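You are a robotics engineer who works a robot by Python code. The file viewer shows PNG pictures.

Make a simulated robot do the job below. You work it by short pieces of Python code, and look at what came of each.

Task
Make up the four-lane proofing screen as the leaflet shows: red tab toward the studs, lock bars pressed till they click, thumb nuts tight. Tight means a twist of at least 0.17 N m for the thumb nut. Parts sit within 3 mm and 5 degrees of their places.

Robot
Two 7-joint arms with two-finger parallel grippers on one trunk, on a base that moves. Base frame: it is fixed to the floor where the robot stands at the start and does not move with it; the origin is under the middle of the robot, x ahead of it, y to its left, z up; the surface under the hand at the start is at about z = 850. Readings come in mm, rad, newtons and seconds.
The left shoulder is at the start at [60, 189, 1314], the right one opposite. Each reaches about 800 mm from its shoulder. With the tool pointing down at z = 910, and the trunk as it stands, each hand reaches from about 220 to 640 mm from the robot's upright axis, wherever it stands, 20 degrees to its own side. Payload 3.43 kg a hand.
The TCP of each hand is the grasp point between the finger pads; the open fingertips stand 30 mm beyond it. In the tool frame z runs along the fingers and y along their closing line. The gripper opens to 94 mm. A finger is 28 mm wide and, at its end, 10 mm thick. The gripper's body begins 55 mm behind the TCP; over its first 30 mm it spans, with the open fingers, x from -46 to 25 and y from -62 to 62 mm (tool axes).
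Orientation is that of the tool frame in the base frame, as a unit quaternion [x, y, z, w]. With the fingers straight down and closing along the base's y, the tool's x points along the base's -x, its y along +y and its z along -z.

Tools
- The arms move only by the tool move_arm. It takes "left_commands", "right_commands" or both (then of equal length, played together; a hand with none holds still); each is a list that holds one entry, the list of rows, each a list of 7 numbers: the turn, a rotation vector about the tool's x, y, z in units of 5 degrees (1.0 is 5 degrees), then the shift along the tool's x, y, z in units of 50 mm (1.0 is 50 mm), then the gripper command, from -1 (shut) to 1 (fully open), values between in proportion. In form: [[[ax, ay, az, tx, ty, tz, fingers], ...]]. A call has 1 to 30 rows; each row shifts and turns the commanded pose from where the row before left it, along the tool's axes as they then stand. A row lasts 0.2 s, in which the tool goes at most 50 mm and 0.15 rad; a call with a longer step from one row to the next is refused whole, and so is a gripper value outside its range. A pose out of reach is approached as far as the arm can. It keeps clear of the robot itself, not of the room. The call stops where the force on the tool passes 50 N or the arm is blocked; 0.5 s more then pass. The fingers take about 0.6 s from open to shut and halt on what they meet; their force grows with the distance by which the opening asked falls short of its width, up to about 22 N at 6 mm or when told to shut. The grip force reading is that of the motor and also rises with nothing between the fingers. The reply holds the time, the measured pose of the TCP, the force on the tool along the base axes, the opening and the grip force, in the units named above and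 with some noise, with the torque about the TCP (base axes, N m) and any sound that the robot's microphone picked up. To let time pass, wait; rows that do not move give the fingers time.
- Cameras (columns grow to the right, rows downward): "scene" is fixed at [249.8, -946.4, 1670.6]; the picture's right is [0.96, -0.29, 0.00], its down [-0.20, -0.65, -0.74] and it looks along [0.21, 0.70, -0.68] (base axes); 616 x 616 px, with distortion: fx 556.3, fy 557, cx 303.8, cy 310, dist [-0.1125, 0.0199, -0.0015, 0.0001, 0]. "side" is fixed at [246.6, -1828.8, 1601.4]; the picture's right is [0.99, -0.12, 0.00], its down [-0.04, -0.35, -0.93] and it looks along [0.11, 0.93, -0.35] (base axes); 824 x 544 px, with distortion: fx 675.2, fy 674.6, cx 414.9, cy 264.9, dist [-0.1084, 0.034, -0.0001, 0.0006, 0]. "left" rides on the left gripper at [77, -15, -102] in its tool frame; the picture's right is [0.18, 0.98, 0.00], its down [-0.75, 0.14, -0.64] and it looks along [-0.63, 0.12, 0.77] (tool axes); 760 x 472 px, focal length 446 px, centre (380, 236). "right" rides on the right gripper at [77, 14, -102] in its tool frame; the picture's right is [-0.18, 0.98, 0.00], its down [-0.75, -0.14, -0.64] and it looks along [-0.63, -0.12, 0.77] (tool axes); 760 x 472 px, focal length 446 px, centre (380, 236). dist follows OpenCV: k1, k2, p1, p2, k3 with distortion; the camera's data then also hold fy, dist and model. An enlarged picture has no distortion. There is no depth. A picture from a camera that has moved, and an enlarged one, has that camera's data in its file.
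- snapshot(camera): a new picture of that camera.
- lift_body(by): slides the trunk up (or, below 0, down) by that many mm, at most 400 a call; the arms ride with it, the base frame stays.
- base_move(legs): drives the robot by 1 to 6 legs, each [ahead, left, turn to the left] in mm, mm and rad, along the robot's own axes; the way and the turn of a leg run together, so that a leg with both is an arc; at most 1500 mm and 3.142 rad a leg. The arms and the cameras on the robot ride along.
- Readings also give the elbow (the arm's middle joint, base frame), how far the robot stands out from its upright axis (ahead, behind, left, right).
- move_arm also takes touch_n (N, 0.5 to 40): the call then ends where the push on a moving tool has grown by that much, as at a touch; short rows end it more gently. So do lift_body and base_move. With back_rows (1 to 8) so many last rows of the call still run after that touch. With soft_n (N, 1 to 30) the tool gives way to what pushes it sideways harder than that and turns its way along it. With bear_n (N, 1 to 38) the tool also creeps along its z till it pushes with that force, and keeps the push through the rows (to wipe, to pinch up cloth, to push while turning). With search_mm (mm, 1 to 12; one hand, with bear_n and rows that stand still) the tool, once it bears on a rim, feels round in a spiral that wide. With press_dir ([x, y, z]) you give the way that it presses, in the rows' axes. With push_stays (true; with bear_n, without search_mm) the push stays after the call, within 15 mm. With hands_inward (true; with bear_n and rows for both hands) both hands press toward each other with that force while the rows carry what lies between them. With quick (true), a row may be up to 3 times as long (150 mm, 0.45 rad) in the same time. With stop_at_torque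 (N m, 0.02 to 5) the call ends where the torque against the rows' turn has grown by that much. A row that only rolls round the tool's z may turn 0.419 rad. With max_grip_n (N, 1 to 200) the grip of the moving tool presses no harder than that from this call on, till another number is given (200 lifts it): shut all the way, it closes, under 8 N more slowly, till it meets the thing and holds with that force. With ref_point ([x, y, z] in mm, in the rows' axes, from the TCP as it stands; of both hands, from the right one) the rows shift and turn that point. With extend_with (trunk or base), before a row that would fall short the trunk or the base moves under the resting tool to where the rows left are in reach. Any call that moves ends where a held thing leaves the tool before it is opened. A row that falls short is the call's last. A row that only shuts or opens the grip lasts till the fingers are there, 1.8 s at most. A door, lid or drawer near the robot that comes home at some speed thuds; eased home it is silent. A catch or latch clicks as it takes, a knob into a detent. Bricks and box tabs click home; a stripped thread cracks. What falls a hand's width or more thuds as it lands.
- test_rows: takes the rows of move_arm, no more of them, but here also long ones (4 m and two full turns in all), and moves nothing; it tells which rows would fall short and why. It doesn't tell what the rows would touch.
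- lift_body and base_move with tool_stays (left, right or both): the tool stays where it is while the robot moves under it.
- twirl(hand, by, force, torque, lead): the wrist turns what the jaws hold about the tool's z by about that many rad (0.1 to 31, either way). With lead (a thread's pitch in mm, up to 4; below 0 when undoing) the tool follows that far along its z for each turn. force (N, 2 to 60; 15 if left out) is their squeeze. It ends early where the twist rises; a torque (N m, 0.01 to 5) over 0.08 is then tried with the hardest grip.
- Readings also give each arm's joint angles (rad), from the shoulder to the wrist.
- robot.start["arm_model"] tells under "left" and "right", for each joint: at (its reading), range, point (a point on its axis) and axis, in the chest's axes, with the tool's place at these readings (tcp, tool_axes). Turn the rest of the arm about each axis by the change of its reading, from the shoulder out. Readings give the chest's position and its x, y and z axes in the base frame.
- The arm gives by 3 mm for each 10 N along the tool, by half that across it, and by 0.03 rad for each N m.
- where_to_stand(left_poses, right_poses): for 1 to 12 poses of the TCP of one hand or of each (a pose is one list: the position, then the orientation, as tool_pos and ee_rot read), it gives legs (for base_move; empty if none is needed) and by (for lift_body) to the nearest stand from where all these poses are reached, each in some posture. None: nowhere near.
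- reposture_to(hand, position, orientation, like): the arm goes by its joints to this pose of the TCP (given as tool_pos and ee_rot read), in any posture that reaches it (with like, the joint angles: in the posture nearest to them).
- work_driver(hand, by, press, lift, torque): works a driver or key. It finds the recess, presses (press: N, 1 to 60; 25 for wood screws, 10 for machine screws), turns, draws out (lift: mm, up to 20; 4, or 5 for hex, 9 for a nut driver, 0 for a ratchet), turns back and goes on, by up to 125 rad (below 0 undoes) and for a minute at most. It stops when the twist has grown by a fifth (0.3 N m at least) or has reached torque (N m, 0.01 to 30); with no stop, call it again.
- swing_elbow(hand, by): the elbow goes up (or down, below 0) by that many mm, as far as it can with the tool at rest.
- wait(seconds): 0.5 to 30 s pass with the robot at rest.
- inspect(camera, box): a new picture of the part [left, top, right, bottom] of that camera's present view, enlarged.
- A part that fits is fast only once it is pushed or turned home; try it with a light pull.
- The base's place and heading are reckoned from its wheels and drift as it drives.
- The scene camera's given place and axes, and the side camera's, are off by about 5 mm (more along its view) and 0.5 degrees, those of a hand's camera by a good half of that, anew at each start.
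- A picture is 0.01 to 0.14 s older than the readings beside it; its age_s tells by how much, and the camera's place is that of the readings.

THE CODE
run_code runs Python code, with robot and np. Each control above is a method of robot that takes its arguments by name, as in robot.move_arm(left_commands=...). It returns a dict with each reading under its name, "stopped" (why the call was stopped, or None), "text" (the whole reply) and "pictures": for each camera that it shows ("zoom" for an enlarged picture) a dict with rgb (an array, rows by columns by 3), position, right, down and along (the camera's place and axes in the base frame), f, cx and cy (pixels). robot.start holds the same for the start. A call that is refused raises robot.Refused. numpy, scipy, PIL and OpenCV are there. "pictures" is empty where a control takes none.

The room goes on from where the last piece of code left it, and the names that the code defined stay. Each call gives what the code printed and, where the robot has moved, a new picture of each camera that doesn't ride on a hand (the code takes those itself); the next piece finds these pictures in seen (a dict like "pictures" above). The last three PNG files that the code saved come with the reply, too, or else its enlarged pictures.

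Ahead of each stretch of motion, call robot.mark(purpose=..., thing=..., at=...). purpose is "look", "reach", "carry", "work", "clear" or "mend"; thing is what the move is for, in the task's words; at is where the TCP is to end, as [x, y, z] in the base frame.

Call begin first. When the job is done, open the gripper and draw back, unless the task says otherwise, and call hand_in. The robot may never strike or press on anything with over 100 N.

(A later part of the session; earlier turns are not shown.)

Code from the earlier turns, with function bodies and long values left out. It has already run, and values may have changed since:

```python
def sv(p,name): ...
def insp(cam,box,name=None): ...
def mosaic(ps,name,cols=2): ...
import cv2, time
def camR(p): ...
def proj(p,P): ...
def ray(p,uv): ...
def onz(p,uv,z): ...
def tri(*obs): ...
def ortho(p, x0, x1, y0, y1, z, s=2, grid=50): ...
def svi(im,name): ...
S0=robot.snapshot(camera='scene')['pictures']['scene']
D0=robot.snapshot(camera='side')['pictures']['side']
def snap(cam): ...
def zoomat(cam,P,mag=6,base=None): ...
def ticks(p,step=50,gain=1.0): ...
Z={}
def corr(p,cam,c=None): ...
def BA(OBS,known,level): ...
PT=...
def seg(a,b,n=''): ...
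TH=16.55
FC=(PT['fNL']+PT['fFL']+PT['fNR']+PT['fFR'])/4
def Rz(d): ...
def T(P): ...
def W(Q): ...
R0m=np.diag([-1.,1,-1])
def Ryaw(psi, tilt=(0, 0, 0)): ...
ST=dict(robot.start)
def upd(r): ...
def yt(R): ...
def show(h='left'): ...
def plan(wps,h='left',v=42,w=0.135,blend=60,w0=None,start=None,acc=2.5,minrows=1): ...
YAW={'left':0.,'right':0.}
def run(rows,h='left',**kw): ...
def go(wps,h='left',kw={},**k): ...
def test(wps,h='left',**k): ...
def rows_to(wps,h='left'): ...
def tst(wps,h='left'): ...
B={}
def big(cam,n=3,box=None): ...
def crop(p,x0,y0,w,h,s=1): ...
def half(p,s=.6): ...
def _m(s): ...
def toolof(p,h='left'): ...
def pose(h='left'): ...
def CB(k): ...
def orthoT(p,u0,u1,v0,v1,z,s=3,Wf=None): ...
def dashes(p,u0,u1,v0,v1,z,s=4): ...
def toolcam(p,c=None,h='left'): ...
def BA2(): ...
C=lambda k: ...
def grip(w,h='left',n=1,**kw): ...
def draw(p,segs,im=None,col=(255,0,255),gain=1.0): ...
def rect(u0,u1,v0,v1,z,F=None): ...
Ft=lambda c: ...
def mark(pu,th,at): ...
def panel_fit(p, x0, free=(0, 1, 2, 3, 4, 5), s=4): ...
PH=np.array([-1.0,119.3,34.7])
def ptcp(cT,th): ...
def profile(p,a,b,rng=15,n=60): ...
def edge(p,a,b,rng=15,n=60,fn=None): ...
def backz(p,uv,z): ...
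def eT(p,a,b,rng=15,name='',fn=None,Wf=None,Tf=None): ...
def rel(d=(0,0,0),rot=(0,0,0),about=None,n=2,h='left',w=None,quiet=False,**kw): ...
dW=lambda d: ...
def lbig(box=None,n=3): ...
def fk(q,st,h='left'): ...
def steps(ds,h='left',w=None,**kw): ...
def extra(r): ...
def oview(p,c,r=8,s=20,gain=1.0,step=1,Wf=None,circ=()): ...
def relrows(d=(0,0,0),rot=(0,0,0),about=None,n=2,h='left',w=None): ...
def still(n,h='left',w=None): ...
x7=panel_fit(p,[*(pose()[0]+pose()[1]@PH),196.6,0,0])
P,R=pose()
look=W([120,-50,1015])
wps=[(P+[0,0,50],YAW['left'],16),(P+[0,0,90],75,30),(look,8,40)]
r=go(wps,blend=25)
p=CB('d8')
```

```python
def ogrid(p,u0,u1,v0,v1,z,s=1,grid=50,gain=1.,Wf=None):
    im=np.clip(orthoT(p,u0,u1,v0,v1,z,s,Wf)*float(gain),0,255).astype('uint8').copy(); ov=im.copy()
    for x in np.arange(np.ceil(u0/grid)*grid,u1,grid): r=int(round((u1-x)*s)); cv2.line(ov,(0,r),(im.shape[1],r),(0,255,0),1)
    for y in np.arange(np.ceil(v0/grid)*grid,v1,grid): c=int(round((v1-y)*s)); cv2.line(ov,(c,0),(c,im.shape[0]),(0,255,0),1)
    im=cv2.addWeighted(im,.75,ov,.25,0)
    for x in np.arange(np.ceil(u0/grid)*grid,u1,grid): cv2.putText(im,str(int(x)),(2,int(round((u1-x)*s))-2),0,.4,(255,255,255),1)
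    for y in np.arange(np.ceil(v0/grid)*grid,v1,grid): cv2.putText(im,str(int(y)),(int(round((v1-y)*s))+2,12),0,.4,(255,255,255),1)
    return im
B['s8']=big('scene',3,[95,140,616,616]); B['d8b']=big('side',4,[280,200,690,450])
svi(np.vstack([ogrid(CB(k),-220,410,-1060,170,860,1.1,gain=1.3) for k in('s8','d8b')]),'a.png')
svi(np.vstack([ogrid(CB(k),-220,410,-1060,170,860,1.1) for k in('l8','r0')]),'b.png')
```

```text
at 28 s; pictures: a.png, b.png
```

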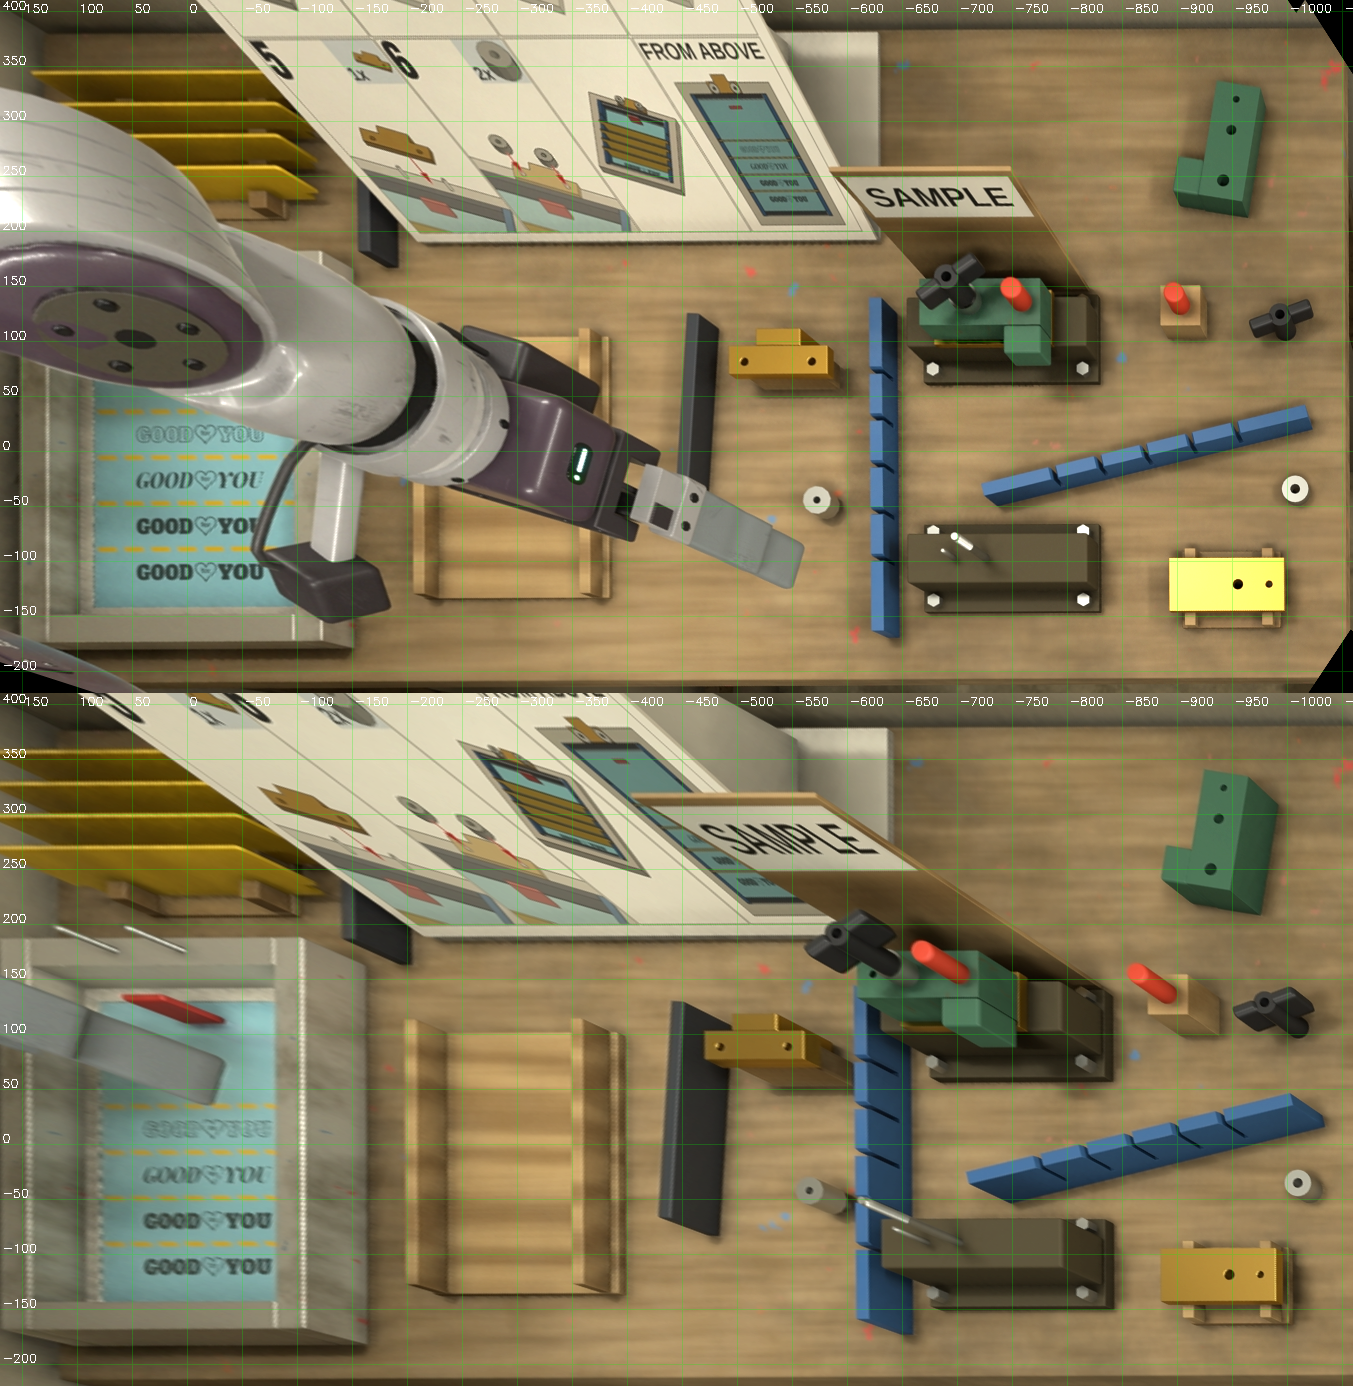

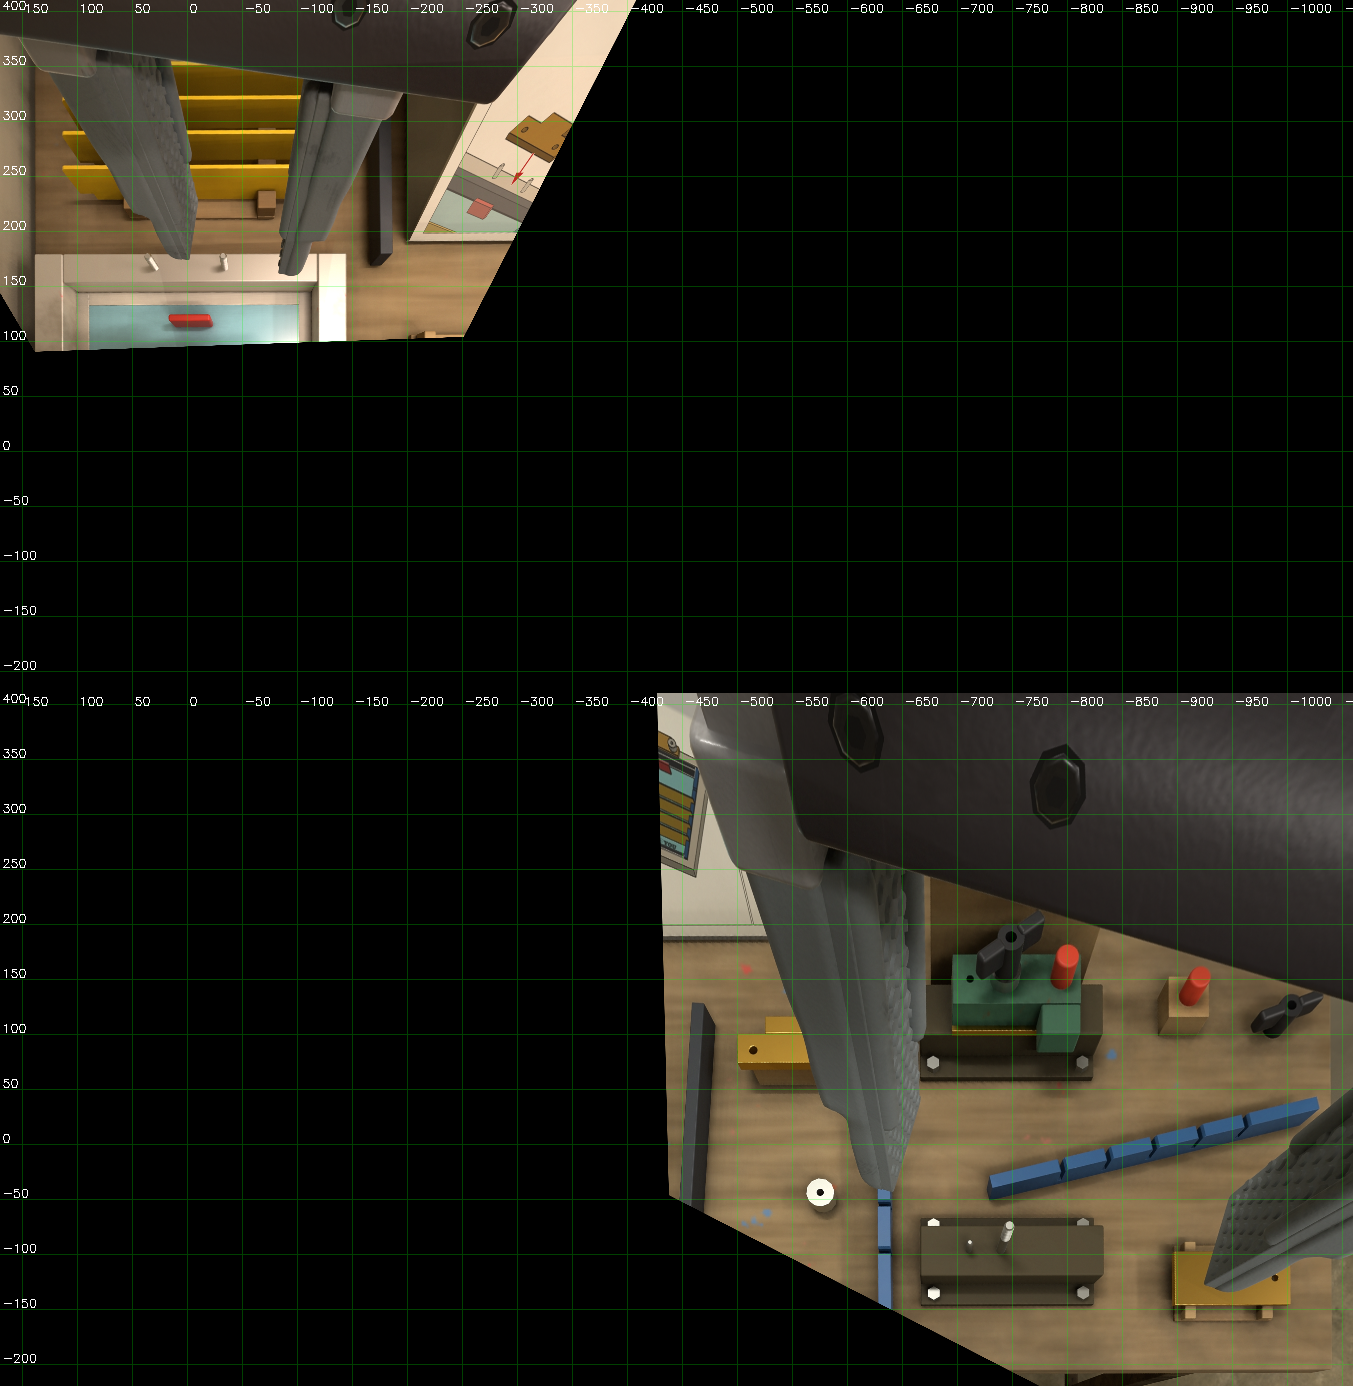

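```python
def bluef(I): return (I[...,2]-I[...,0])/(I.sum(-1)+30)
def barF(c,ang): return lambda q: W(np.asarray(q,float)@Rz(ang).T+[c[0],c[1],0])
def barT(c,ang): return lambda P: (T(P)-[c[0],c[1],0])@Rz(ang)
ims=[]
for c,ang in (((-5.5,-874),-76.5),((-17,-634),0.1),((22,-462.5),-3.8)):
    for k in('r0','s0'): ims.append(ogrid(CB(k),-160,160,-20,20,870.5,3,10,1.3,barF(c,ang)))
ims.append(ogrid(CB('l8'),-160,160,-20,20,870.5,3,10,1.3,barF((272,-172),0.1)))
svi(np.hstack(ims),'a.png')
def base_now(): return np.array(ST['robot x, y, heading'],float)
def to_now(P,psi,stand):
    b=base_now(); d=np.degrees(b[2])-stand[2]
    return Rz(d)@(np.array(P)-[stand[0],stand[1],0])+[b[0],b[1],0],psi+d
def reach(P,psi,stand,zs=(985,890)):
    Q,y=to_now(P,psi,stand); b=base_now(); sh=Rz(np.degrees(b[2]))@[60,189,0]+[b[0],b[1],0]; p0=pose()[0]
    a0=np.arctan2(*(p0-sh)[1::-1]); a1=np.arctan2(*(Q-sh)[1::-1])
    wp=[(sh+[400*np.cos(a0+(a1-a0)*s),400*np.sin(a0+(a1-a0)*s),zs[0]],YAW['left']+(y-YAW['left'])*s,30) for s in(.33,.66,1)]+[([Q[0],Q[1],z],y,30) for z in zs]
    t=tst(wp); return 'ok %d'%np.linalg.norm((Q-sh)[:2]) if 'every row' in t else t[28:110]
tg={'b2':((-5.5,-874),-60),'b1':((-17,-634),16.7),'k1':((22,-462),12.7),'R':((-1.5,-108),16.7),'L':((-1.5,102),16.7),'N':((-146,-3),106.7),'F':((143,-3),106.7),'k2':((200,-172),16.7)}
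for stand in ((191,-298,0),(160,-310,0),(130,-310,-10),(110,-300,-15)):
    print(stand,{k:reach(W([*c,0]),y,stand) for k,(c,y) in tg.items()})
```

```text
(191, -298, 0) {'b2': 'ok 516', 'b1': 'ok 292', 'k1': 'ok 207', 'R': 'ok 324', 'L': 'ok 515', 'N': 'ok 382', 'F': 'ok 493', 'k2': 'ok 427'}
(160, -310, 0) {'b2': 'ok 525', 'b1': 'ok 309', 'k1': 'ok 237', 'R': 'ok 344', 'L': 'ok 529', 'N': 'ok 388', 'F': 'ok 517', 'k2': 'ok 457'}
(130, -310, -10) {'b2': 'ok 513', 'b1': 'ok 299', 'k1': 'ok 235', 'R': 'ok 356', 'L': 'ok 542', 'N': 'ok 402', 'F': 'ok 528', 'k2': 'ok 465'}
(110, -300, -15) {'b2': 'ok 518', 'b1': 'ok 304', 'k1': 'ok 240', 'R': 'ok 357', 'L': 'ok 541', 'N': 'ok 400', 'F': 'ok 529', 'k2': 'ok 468'}
at 28 s; pictures: scene, side, a.png
```

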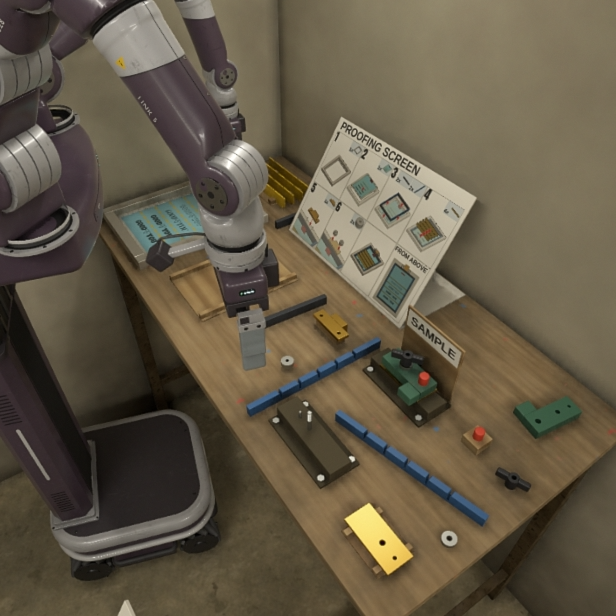

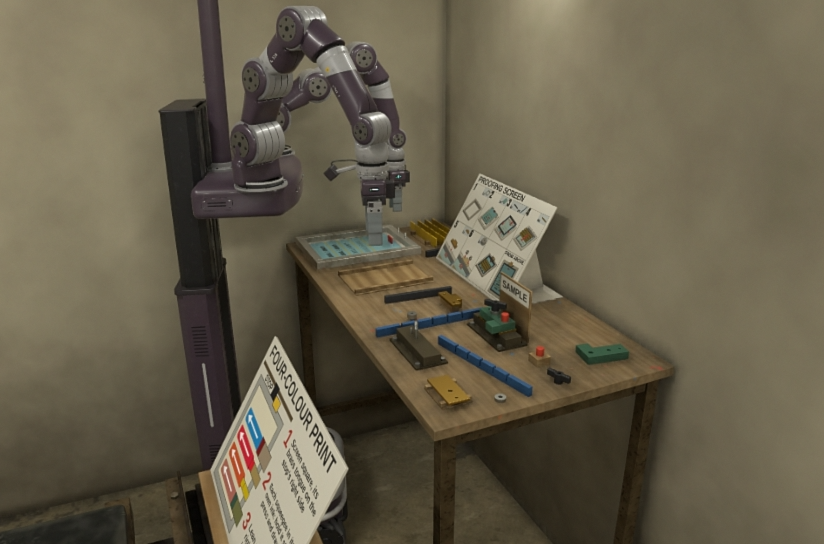

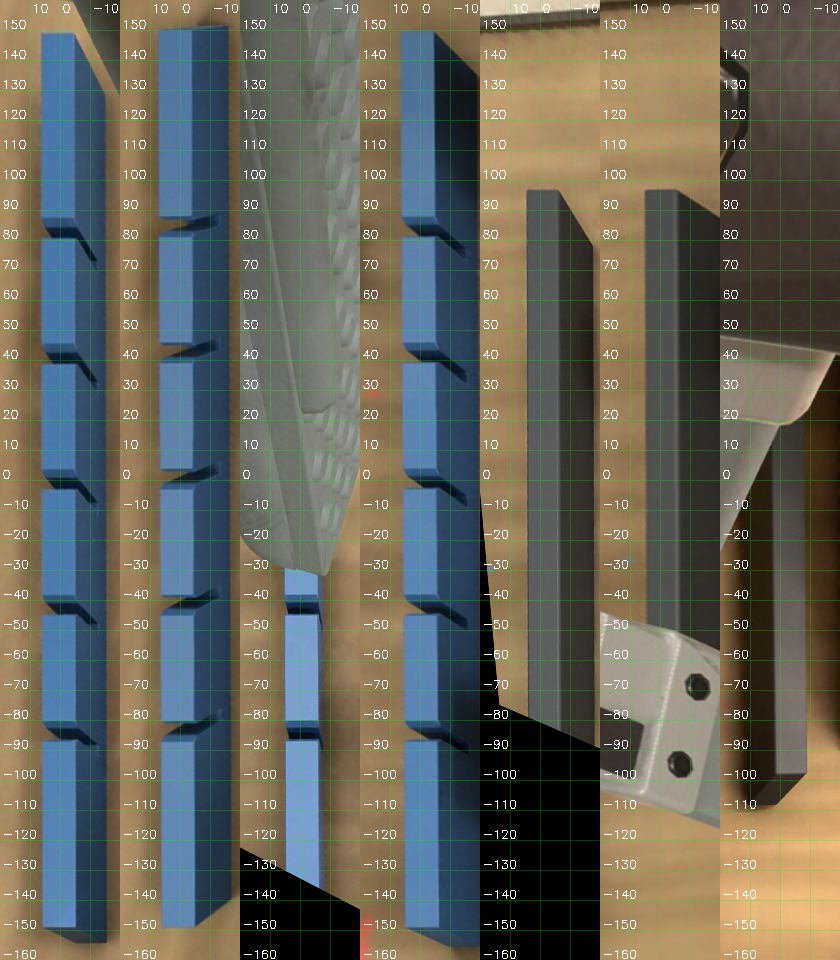

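```python
c=C('l4'); print('feet',onz(c,(195,330),0),onz(c,(317,345),0),onz(c,(385,445),0),onz(c,(0,360),0))
c=corr(S0,'scene'); print('sign top',tri((c,(127,601)),(corr(D0,'side'),(276,337)))); print('wheels',onz(c,(88,580),0),onz(c,(200,551),0))
p=CB('l8')
eT(p,[173,-135,873],[173,-95,873],10,'far outer');eT(p,[173,30,873],[173,125,873],10,'far outer');eT(p,[148.7,-80,873],[148.7,100,873],10,'far inner')
eT(p,[95,131,873],[170,131,873],10,'left outer');eT(p,[95,106,873],[145,106,873],8,'left inner')
eT(p,[100,-139.6,873],[170,-139.6,873],10,'right outer');eT(p,[100,-115.6,873],[145,-115.6,873],8,'right inner')
eT(p,[136,-95,853.5],[136,90,853.5],10,'panel far in');eT(p,[100,94,853.5],[130,94,853.5],10,'panel left in');eT(p,[105,-102,853.5],[130,-102,853.5],10,'panel right in')
mosaic([oview(p,[161.3,-33.4,892.8],circ=[2.1]),oview(p,[161.2,26.6,892.8],circ=[2.1]),oview(CB('l0'),[161.3,-33.4,892.8],circ=[2.1]),oview(CB('l0'),[161.2,26.6,892.8],circ=[2.1])],'a.png',4)
svi(ogrid(p,200,340,-220,130,887.5,4,10),'b.png')
```

```text
feet [-153.37 -928.61    0.  ] [  26.95 -867.96    0.  ] [  178.56 -1034.89     0.  ] [ -435.68 -1141.57     0.  ]
sign top (array([ 123.18, -689.43, 1034.07]), [0.01, 0.01])
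wheels [-191.89 -182.18    0.  ] [ 147.72 -182.8     0.  ]
far outer n 42 at v=-121.0 u=172.53 ang 0.14 sd 0.10
far outer n 59 at v=78.1 u=172.39 ang 0.22 sd 0.07
far inner n 59 at v=8.4 u=148.46 ang 0.20 sd 0.05
left outer n 60 at u=131.8 v=129.16 ang -0.13 sd 0.02
left inner n 60 at u=119.9 v=105.77 ang 0.23 sd 0.01
right outer n 60 at u=135.1 v=-139.90 ang 0.09 sd 0.02
right inner n 60 at u=122.6 v=-116.33 ang 0.07 sd 0.01
panel far in n 60 at v=-2.6 u=135.66 ang 0.21 sd 0.03
panel left in n 60 at u=114.7 v=93.06 ang 0.60 sd 0.09
panel right in n 60 at u=117.5 v=-102.29 ang 0.33 sd 0.01
at 28 s; pictures: a.png, b.png
```

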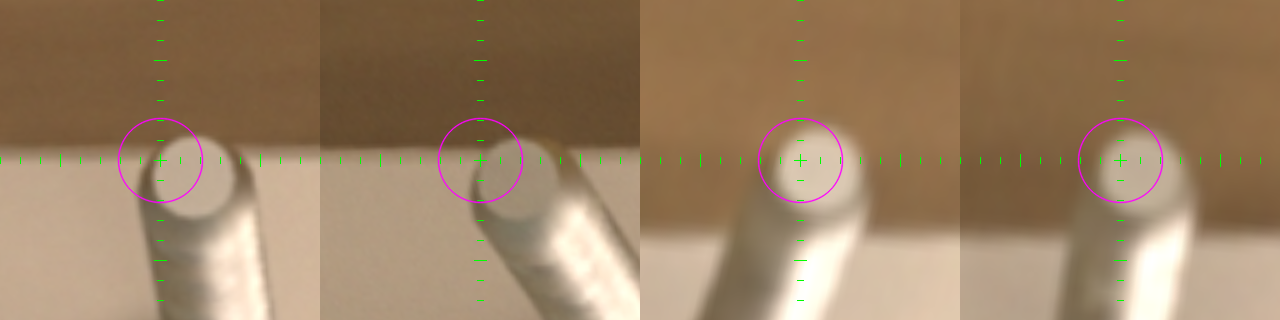

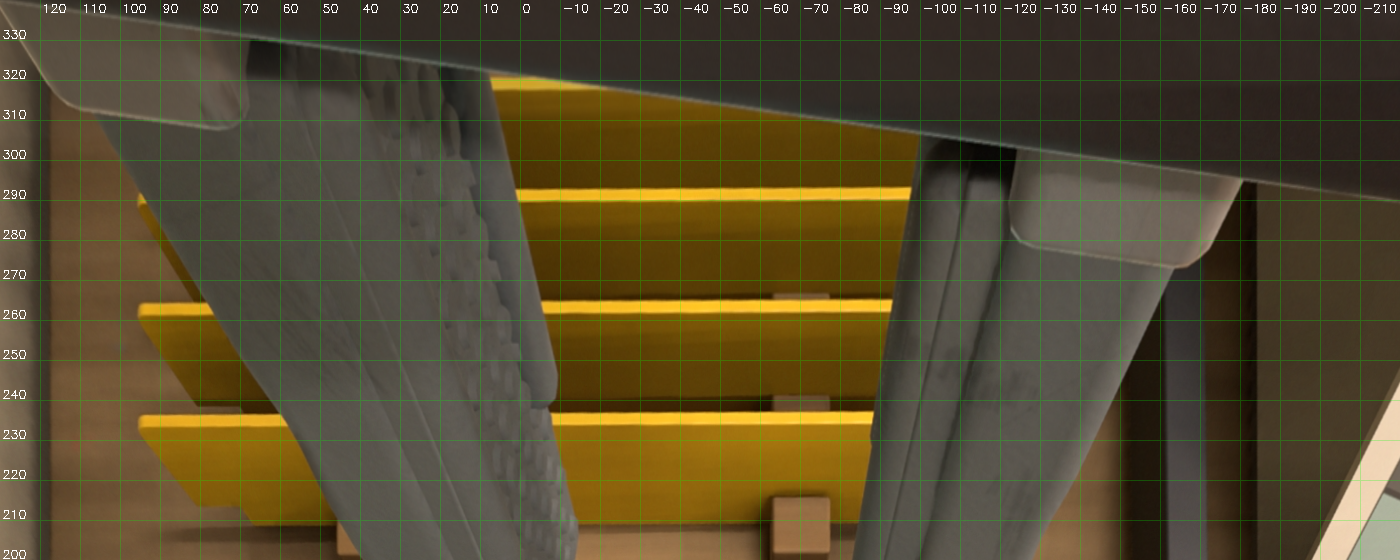

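```python
b2=W([-5.5,-874,895])
mark('reach','blue lock bar',b2)
wps=[([372,118,1040],-50,34)]
test(wps)
r=go(wps)
r=upd(robot.base_move(legs=[[175,-303,0]])); print(r['stopped'],r['robot x, y, heading']); show(); extra(r)
B['l9']=big('left'); svi(ticks(half(B['l9'])),'a.png')
```

```text
10 every row is in reach
pos [ 373.28  120.1  1039.38] T [  12.15 -199.9  1039.38] yaw -49.93 tilt [ 0.21 -0.14] w 34.1 gf 0.1 F [0.3, 0.1, -0.1] M [-0.03, 0.01, -0.01] stop None t 31.5
  rows 10 err [ 1.28  2.1  -0.62]
None [177.3, -300.8, -0.005]
pos [ 548.71 -183.68 1039.21] T [  93.78 -541.07 1039.21] yaw -50.16 tilt [ 0.18 -0.16] w 34.1 gf 0.1 F [1.5, 0.1, 0.7] M [0.01, -0.01, 0.02] stop None t 34.2
at 34 s; pictures: scene, side, a.png
```

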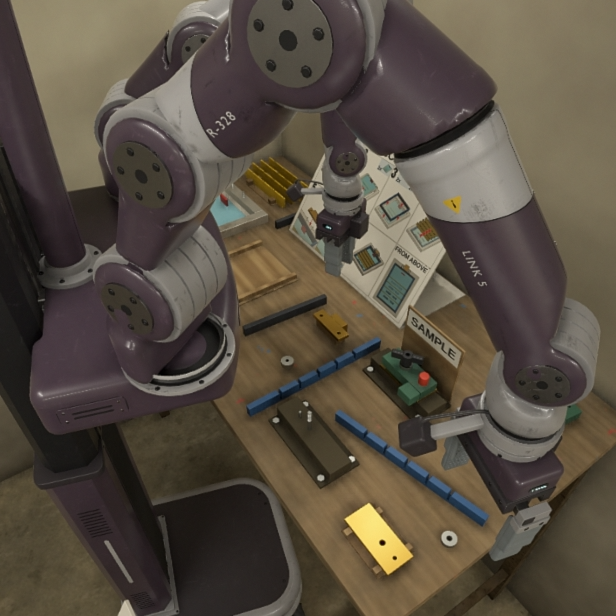

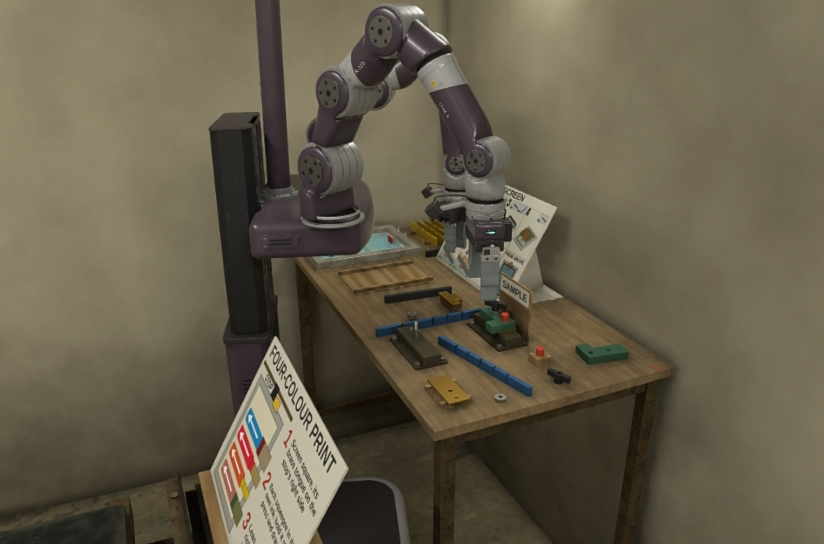

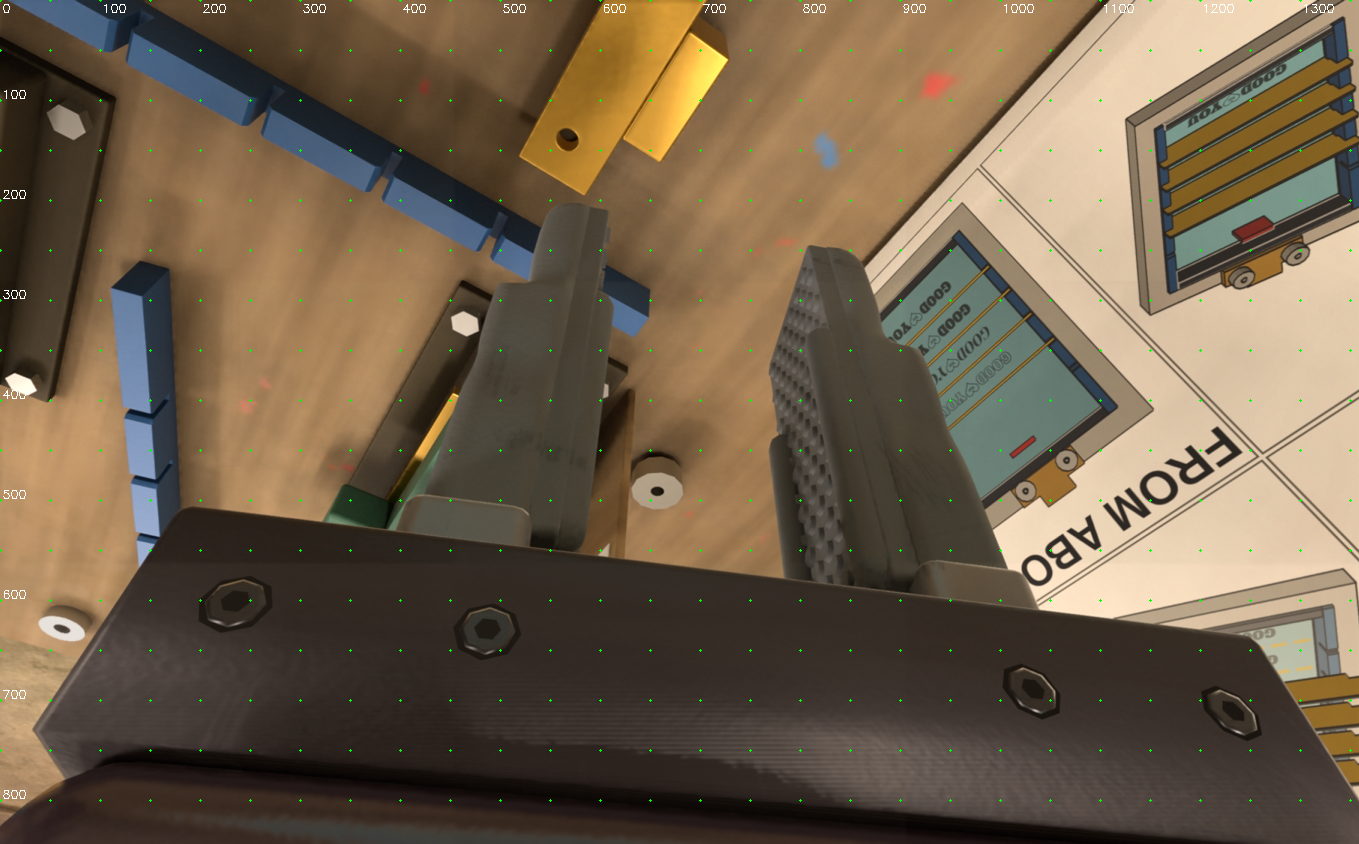

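```python
EP={0:(FC.copy(),TH)}; EPN=[1]; EP[1]=(FC.copy(),TH)
for d in (B,Z):
    for k in d: d[k]['ep']=0
B['l9']['ep']=1
corr0=corr
def corr(p,cam,c=None):
    q=corr0(p,cam,c); q.pop('_bl',None); e=0 if cam in('scene','side') else p.get('ep',EPN[0])
    if e!=EPN[0]:
        F,t=EP[e]; M=Rz(TH-t); q['position']=M@(q['position']-F)+FC
        for k in('right','down','along'): q[k]=M@q[k]
    return q
big0=big
def big(cam,n=3,box=None):
    q=big0(cam,n,box); q['ep']=EPN[0]; return q
def setep(du,dv,dth,about=(0,0),dz=0):
    """things are seen displaced by (du,dv) at 'about' and turned by dth"""
    global FC,TH
    a=np.array([about[0],about[1],0.]); Pn=W(a+[du,dv,dz]); TH=TH+dth; FC=Pn-Rz(TH)@a; EP[EPN[0]]=(FC.copy(),TH); print('FC',FC,'TH',TH)
h=corr(half(B['l9']),'left')
print('bolt2',T(onz(h,(465,324),859.75)),T(PT['bolt2'])); print('red',T(onz(h,(937,84),849.4)),T(PT['red'])); print('hole',T(onz(h,(567.5,139.5),877)),T(PT['hole']))
print('nut2',T(onz(h,(657.5,491.5),865.07)))
svi(np.hstack([ogrid(CB(k),-120,230,-860,-480,z,2,20) for k,z in(('l9',870.5),('r0',870.5))]),'a.png')
c=corr(Z['s5'],'scene'); d=corr(Z['d5'],'side')
Z['s6']=insp('scene',[395,295,475,375]); Z['d6']=insp('side',[480,265,560,318])
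svi(ticks(Z['s6']),'b.png'); svi(ticks(Z['d6']),'c.png')
```

```text
bolt2 [  75.57 -678.24  859.75] [  75.02 -677.62  859.75]
red [ 172.35 -502.48  849.4 ] [ 170.62 -503.98  849.4 ]
hole [  72.33 -580.33  877.  ] [  71.19 -520.98  876.99]
nut2 [ 191.58 -711.55  865.07]
at 34 s; pictures: a.png, b.png, c.png
```

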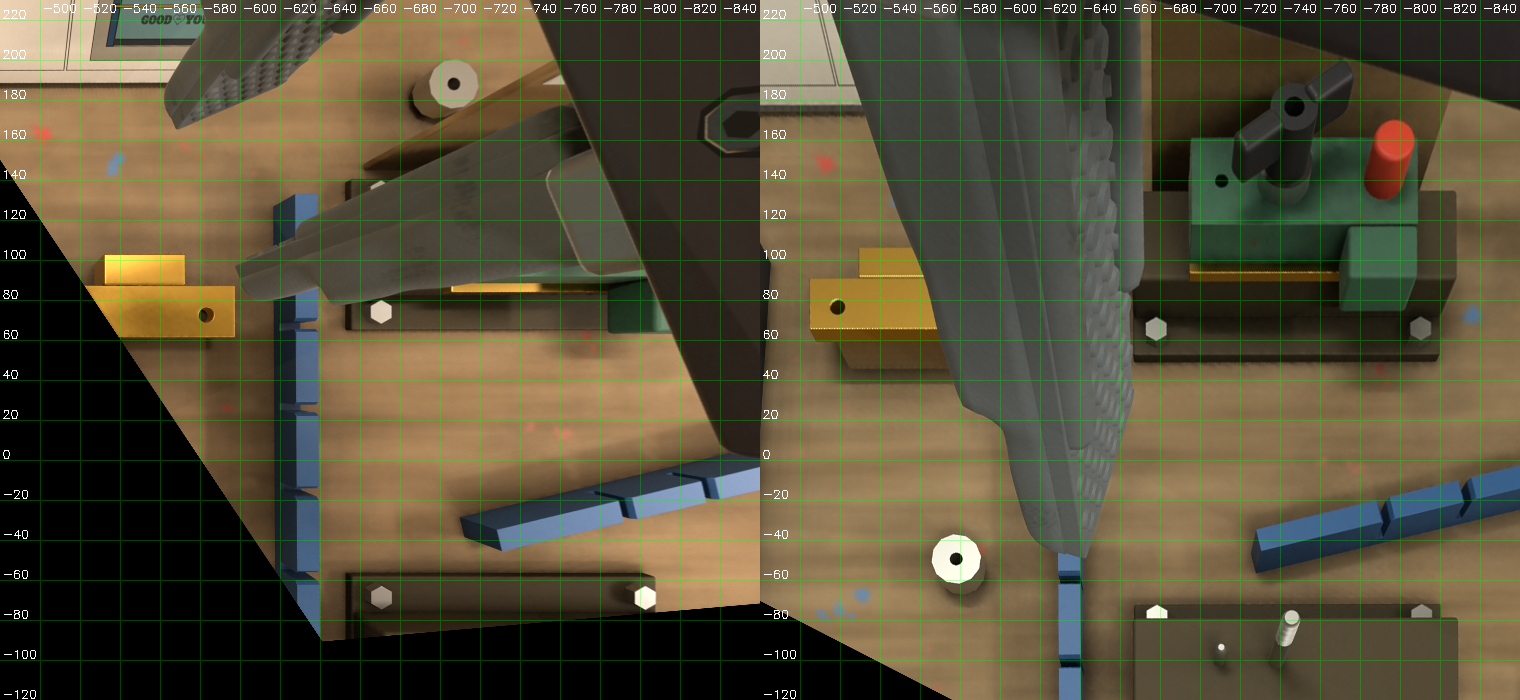

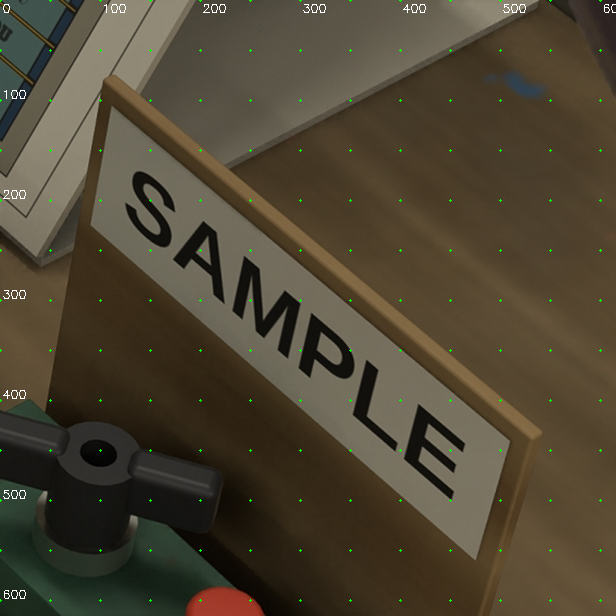

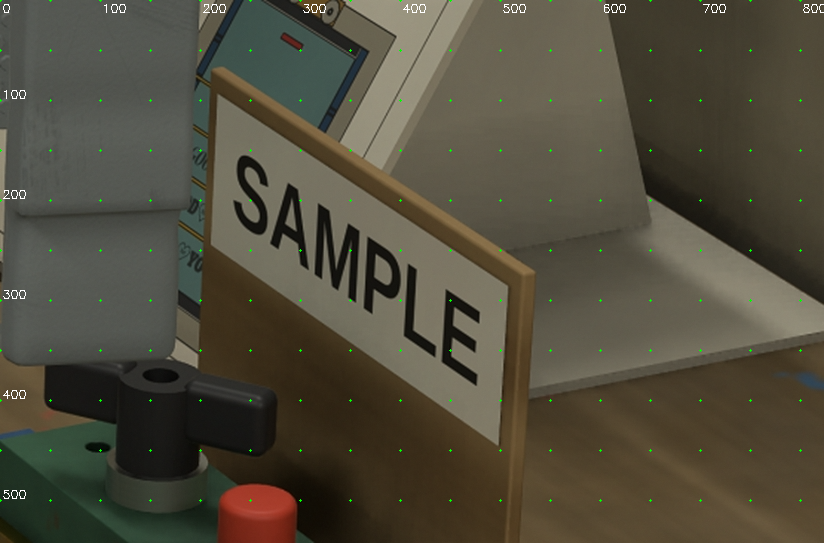

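```python
Z['s6']['cam']='scene';Z['d6']['cam']='side'
print('card',T(tri((C('s6'),(542,433)),(C('d6'),(535,271)))[0]),T(tri((C('s6'),(113,74)),(C('d6'),(222,67)))[0]))
setep(1.0,0.3,0)
b2=W([-5.2,-874,0]); ps=TH-76.5
wps=[(W([10,-830,990]),-58,30),(b2+[0,0,925],ps,28)]
test(wps); r=go(wps)
B['l10']=big('left'); svi(ticks(half(B['l10'],.45)),'a.png')
F,Ft=barF((-5.2,-874),-76.5),barT((-5.2,-874),-76.5)
svi(ogrid(CB('l10'),-110,60,-25,25,870.5,6,10,1.2,F),'b.png'); print(Ft(pose()[0]))
```

```text
card [ 155.41 -815.86  984.43] [ 155.12 -676.19  984.06]
FC [305.57 308.83   0.  ] TH 16.55
12 every row is in reach
pos [ 547.7  -531.57  924.39] T [  -7.29 -874.56  924.39] yaw -60.00 tilt [ 0.2  -0.11] w 28.1 gf 0.2 F [0.3, 0.1, 0.7] M [-0.03, -0.01, -0.02] stop None t 37.2
  rows 12 err [-1.84 -1.13 -0.61]
[  0.05  -2.16 924.39]
at 37 s; pictures: scene, side, a.png, b.png
```

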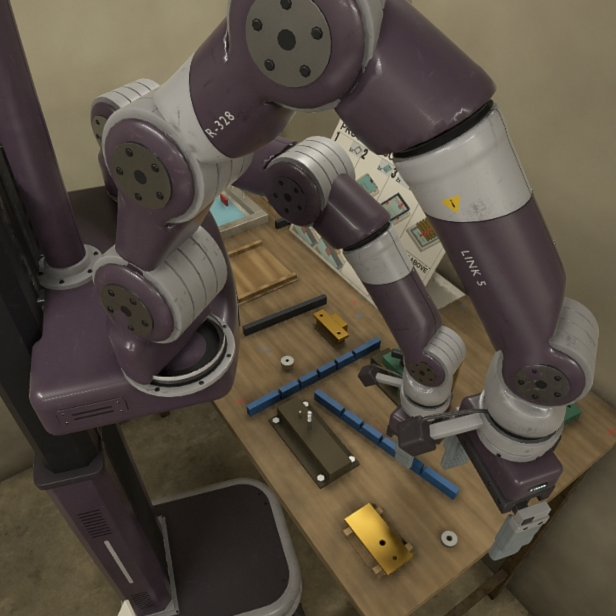

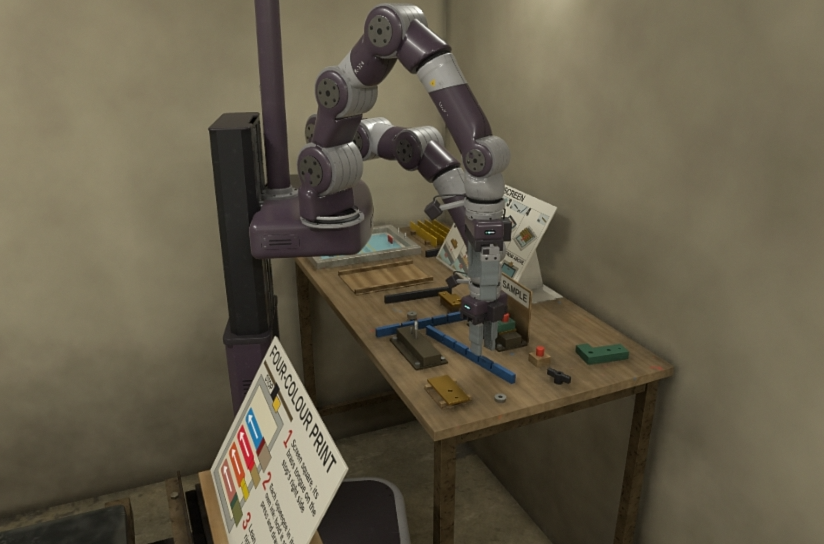

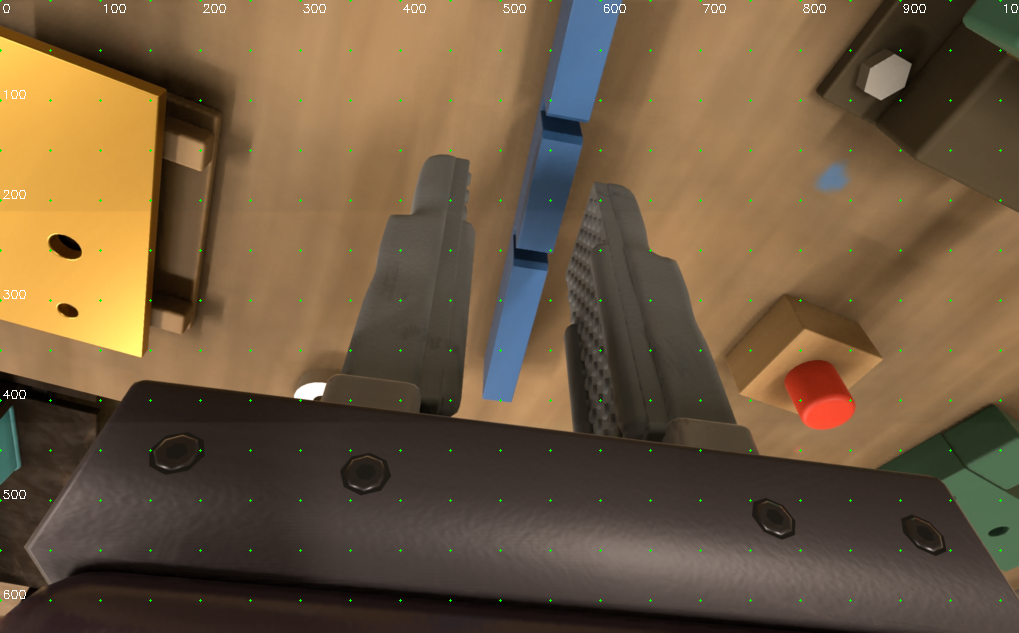

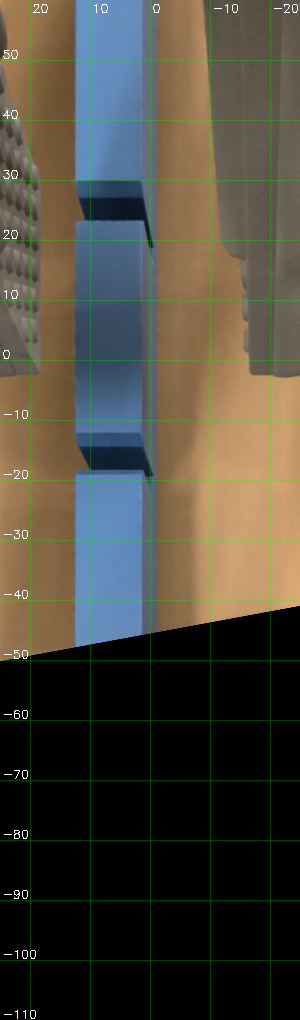

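```python
c=T(F([-57.3,7.0,0])); print(c)
F,Ft=barF(c,-76.5),barT(c,-76.5)
B['s10']=big('scene',4,[230,280,616,600]); B['d10']=big('side',5,[360,280,640,420])
svi(np.hstack([ogrid(CB(k),-160,160,-20,20,870.5,3,10,1.3,F) for k in('l10','s10','d10')]),'a.png')
svi(np.vstack([ogrid(CB(k),-220,360,-1060,-400,860,1.1,gain=1.3) for k in('s8','s10')]),'b.png')
p=CB('l10')
eT(p,[12,5.5,870.5],[145,5.5,870.5],12,'left edge',Wf=F,Tf=Ft);eT(p,[12,-5.5,870.5],[145,-5.5,870.5],5,'right edge',Wf=F,Tf=Ft);eT(p,[149,-4,870.5],[149,4,870.5],10,'end',Wf=F,Tf=Ft)
```

```text
[ -11.77 -816.65    0.  ]
left edge n 55 at u=80.4 v=5.56 ang -0.05 sd 0.04
right edge n 54 at u=80.3 v=-5.64 ang -0.04 sd 0.05
end n 60 at v=0.0 u=149.22 ang 0.74 sd 0.03
at 37 s; pictures: a.png, b.png
```

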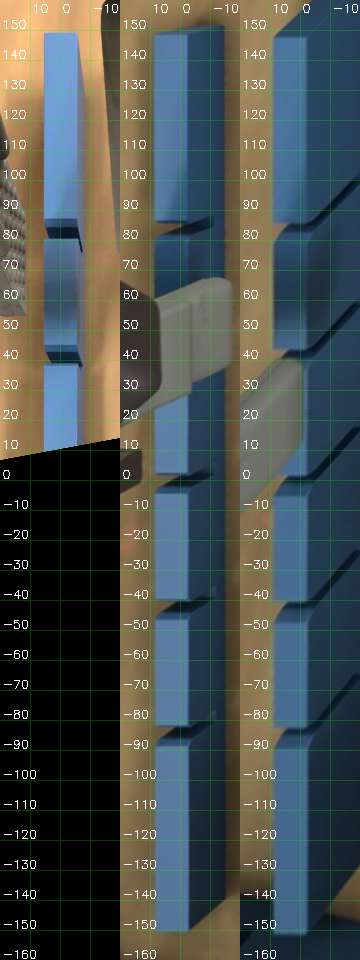

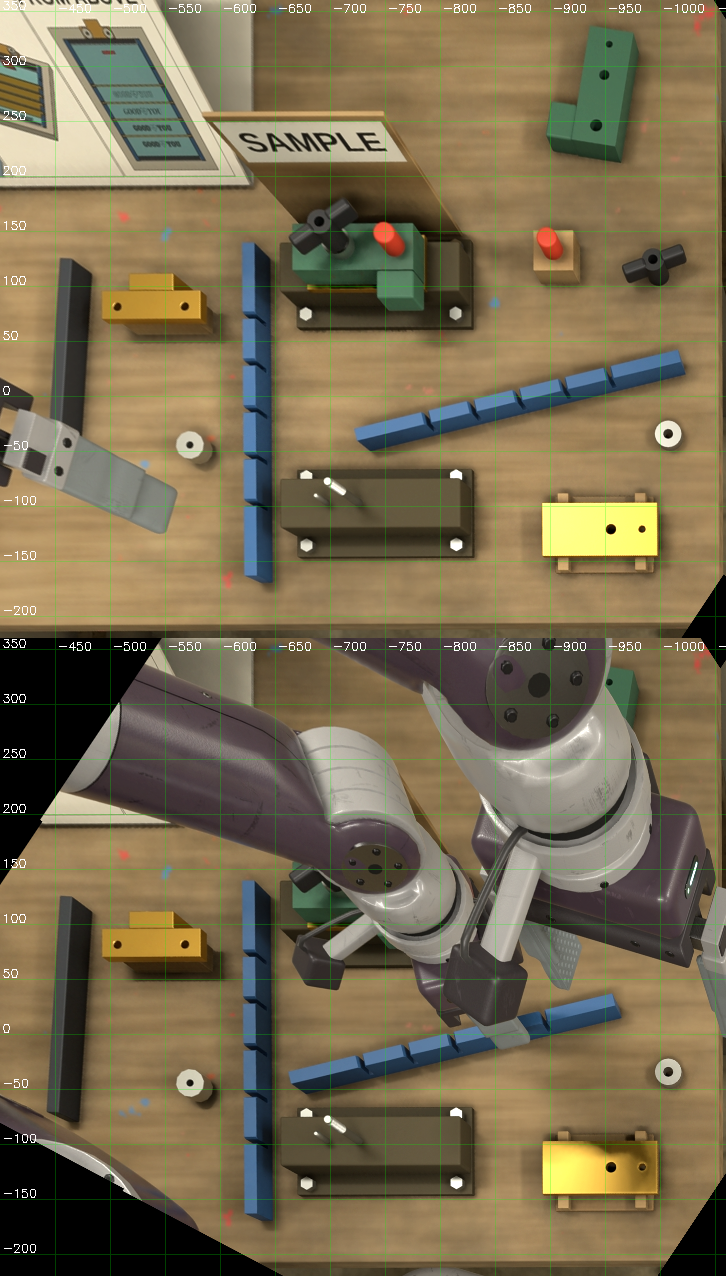

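```python
g=F([0,0,894.3]); mark('reach','blue lock bar',g)
r=go([(g+[0,0,27],ps-.05,28),(g,ps-.05,26)],v=25,blend=20)
def barview(F,Ft,z=870.5,hw=5.6,u0=-40,u1=70,name='a.png'):
    p=lbig([253,0,507,315]); svi(ogrid(p,-60,90,-25,25,z,6,10,1.2,F),name)
    eT(p,[u0,hw,z],[u1,hw,z],20,'left edge',Wf=F,Tf=Ft); print('tcp',Ft(pose()[0])); return p
p=barview(F,Ft)
```

```text
pos [ 527.31 -476.65  894.45] T [ -11.19 -816.11  894.45] yaw -60.04 tilt [0.17 0.31] w 25.0 gf 0.1 F [0.0, 0.1, -0.6] M [0.0, 0.01, -0.02] stop None t 38.7
  rows 6 err [0.41 0.69 0.15]
left edge n 52 at u=13.3 v=6.90 ang -0.07 sd 0.03
tcp [ -0.39   0.69 894.45]
at 39 s; pictures: scene, side, a.png
```

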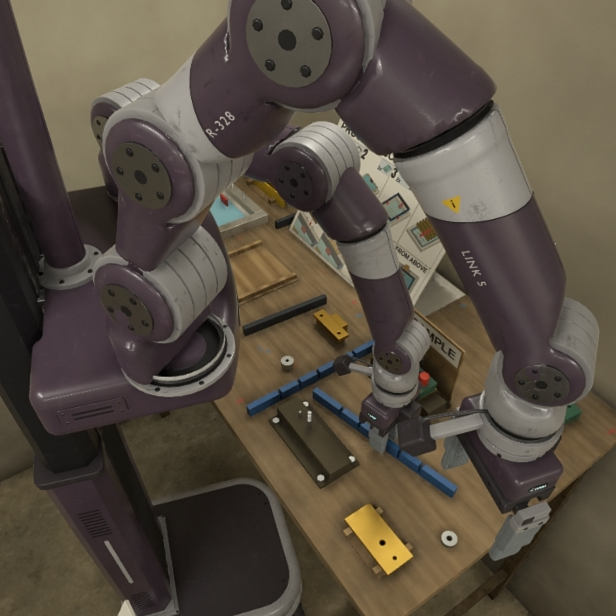

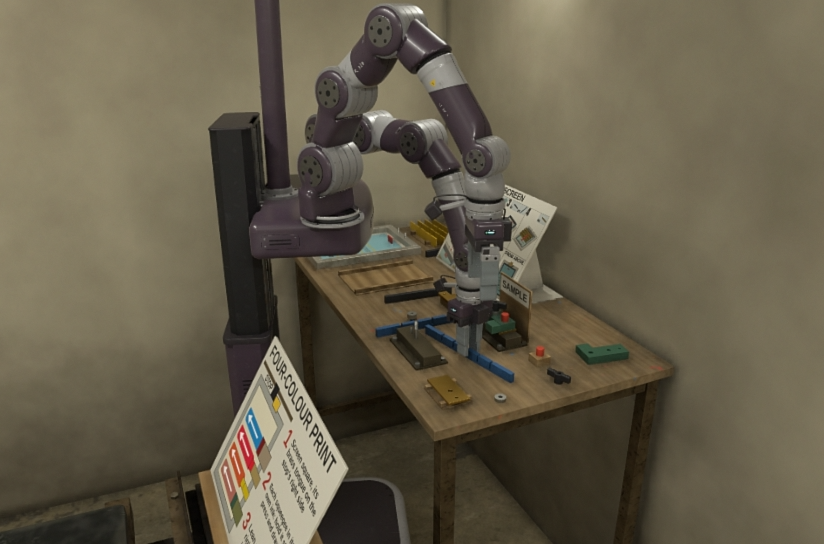

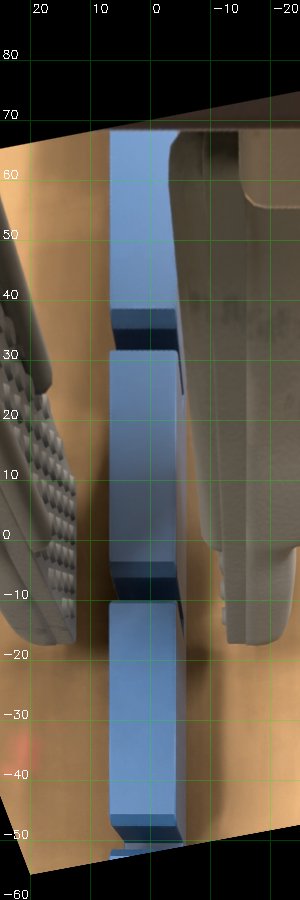

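```python
r=grip(0)
def toolF():
    P,R=pose(); M=R@R0m   # hand axes: x ahead (away from the camera), y left, z up
    return (lambda q: np.asarray(q,float)@M.T+P),(lambda X:(np.asarray(X,float)-P)@M)
Hf,Ht=toolF()
p=lbig([253,0,507,315]); B['l11']=p
svi(np.hstack([ogrid(p,-60,10,-15,15,z,14,5,1.2,Hf) for z in(-24,)]),'a.png')
eT(p,[-44,5.6,-24],[-20,5.6,-24],14,'left',Wf=Hf,Tf=Ht);eT(p,[-44,-5.6,-24],[-20,-5.6,-24],5,'right',Wf=Hf,Tf=Ht);eT(p,[-46,-4,-24],[-46,4,-24],10,'notch edge',Wf=Hf,Tf=Ht)
q=corr(zoomat('side',pose()[0]-[0,0,30],12),'side'); sv(q,'b.png')
B['d11']=big('side',5,[400,300,565,409]); B['s11']=big('scene',4,[300,360,470,514])
svi(np.hstack([ogrid(CB(k),-170,160,-20,20,-24,3,10,1.3,Hf) for k in('s11','d11')]),'c.png')
```

```text
pos [ 527.65 -477.71  894.51] T [ -11.16 -817.22  894.51] yaw -60.11 tilt [-0.22  0.02] w 10.6 gf 21.9 F [0.2, -0.6, 1.0] M [-0.03, -0.01, -0.03] stop None t 39.4
left n 60 at u=-32.0 v=5.76 ang 0.07 sd 0.01
right n 60 at u=-32.0 v=-5.49 ang -0.02 sd 0.01
notch edge n 60 at v=-0.0 u=-46.72 ang 0.05 sd 0.00
at 39 s; pictures: scene, side, a.png, b.png, c.png
```

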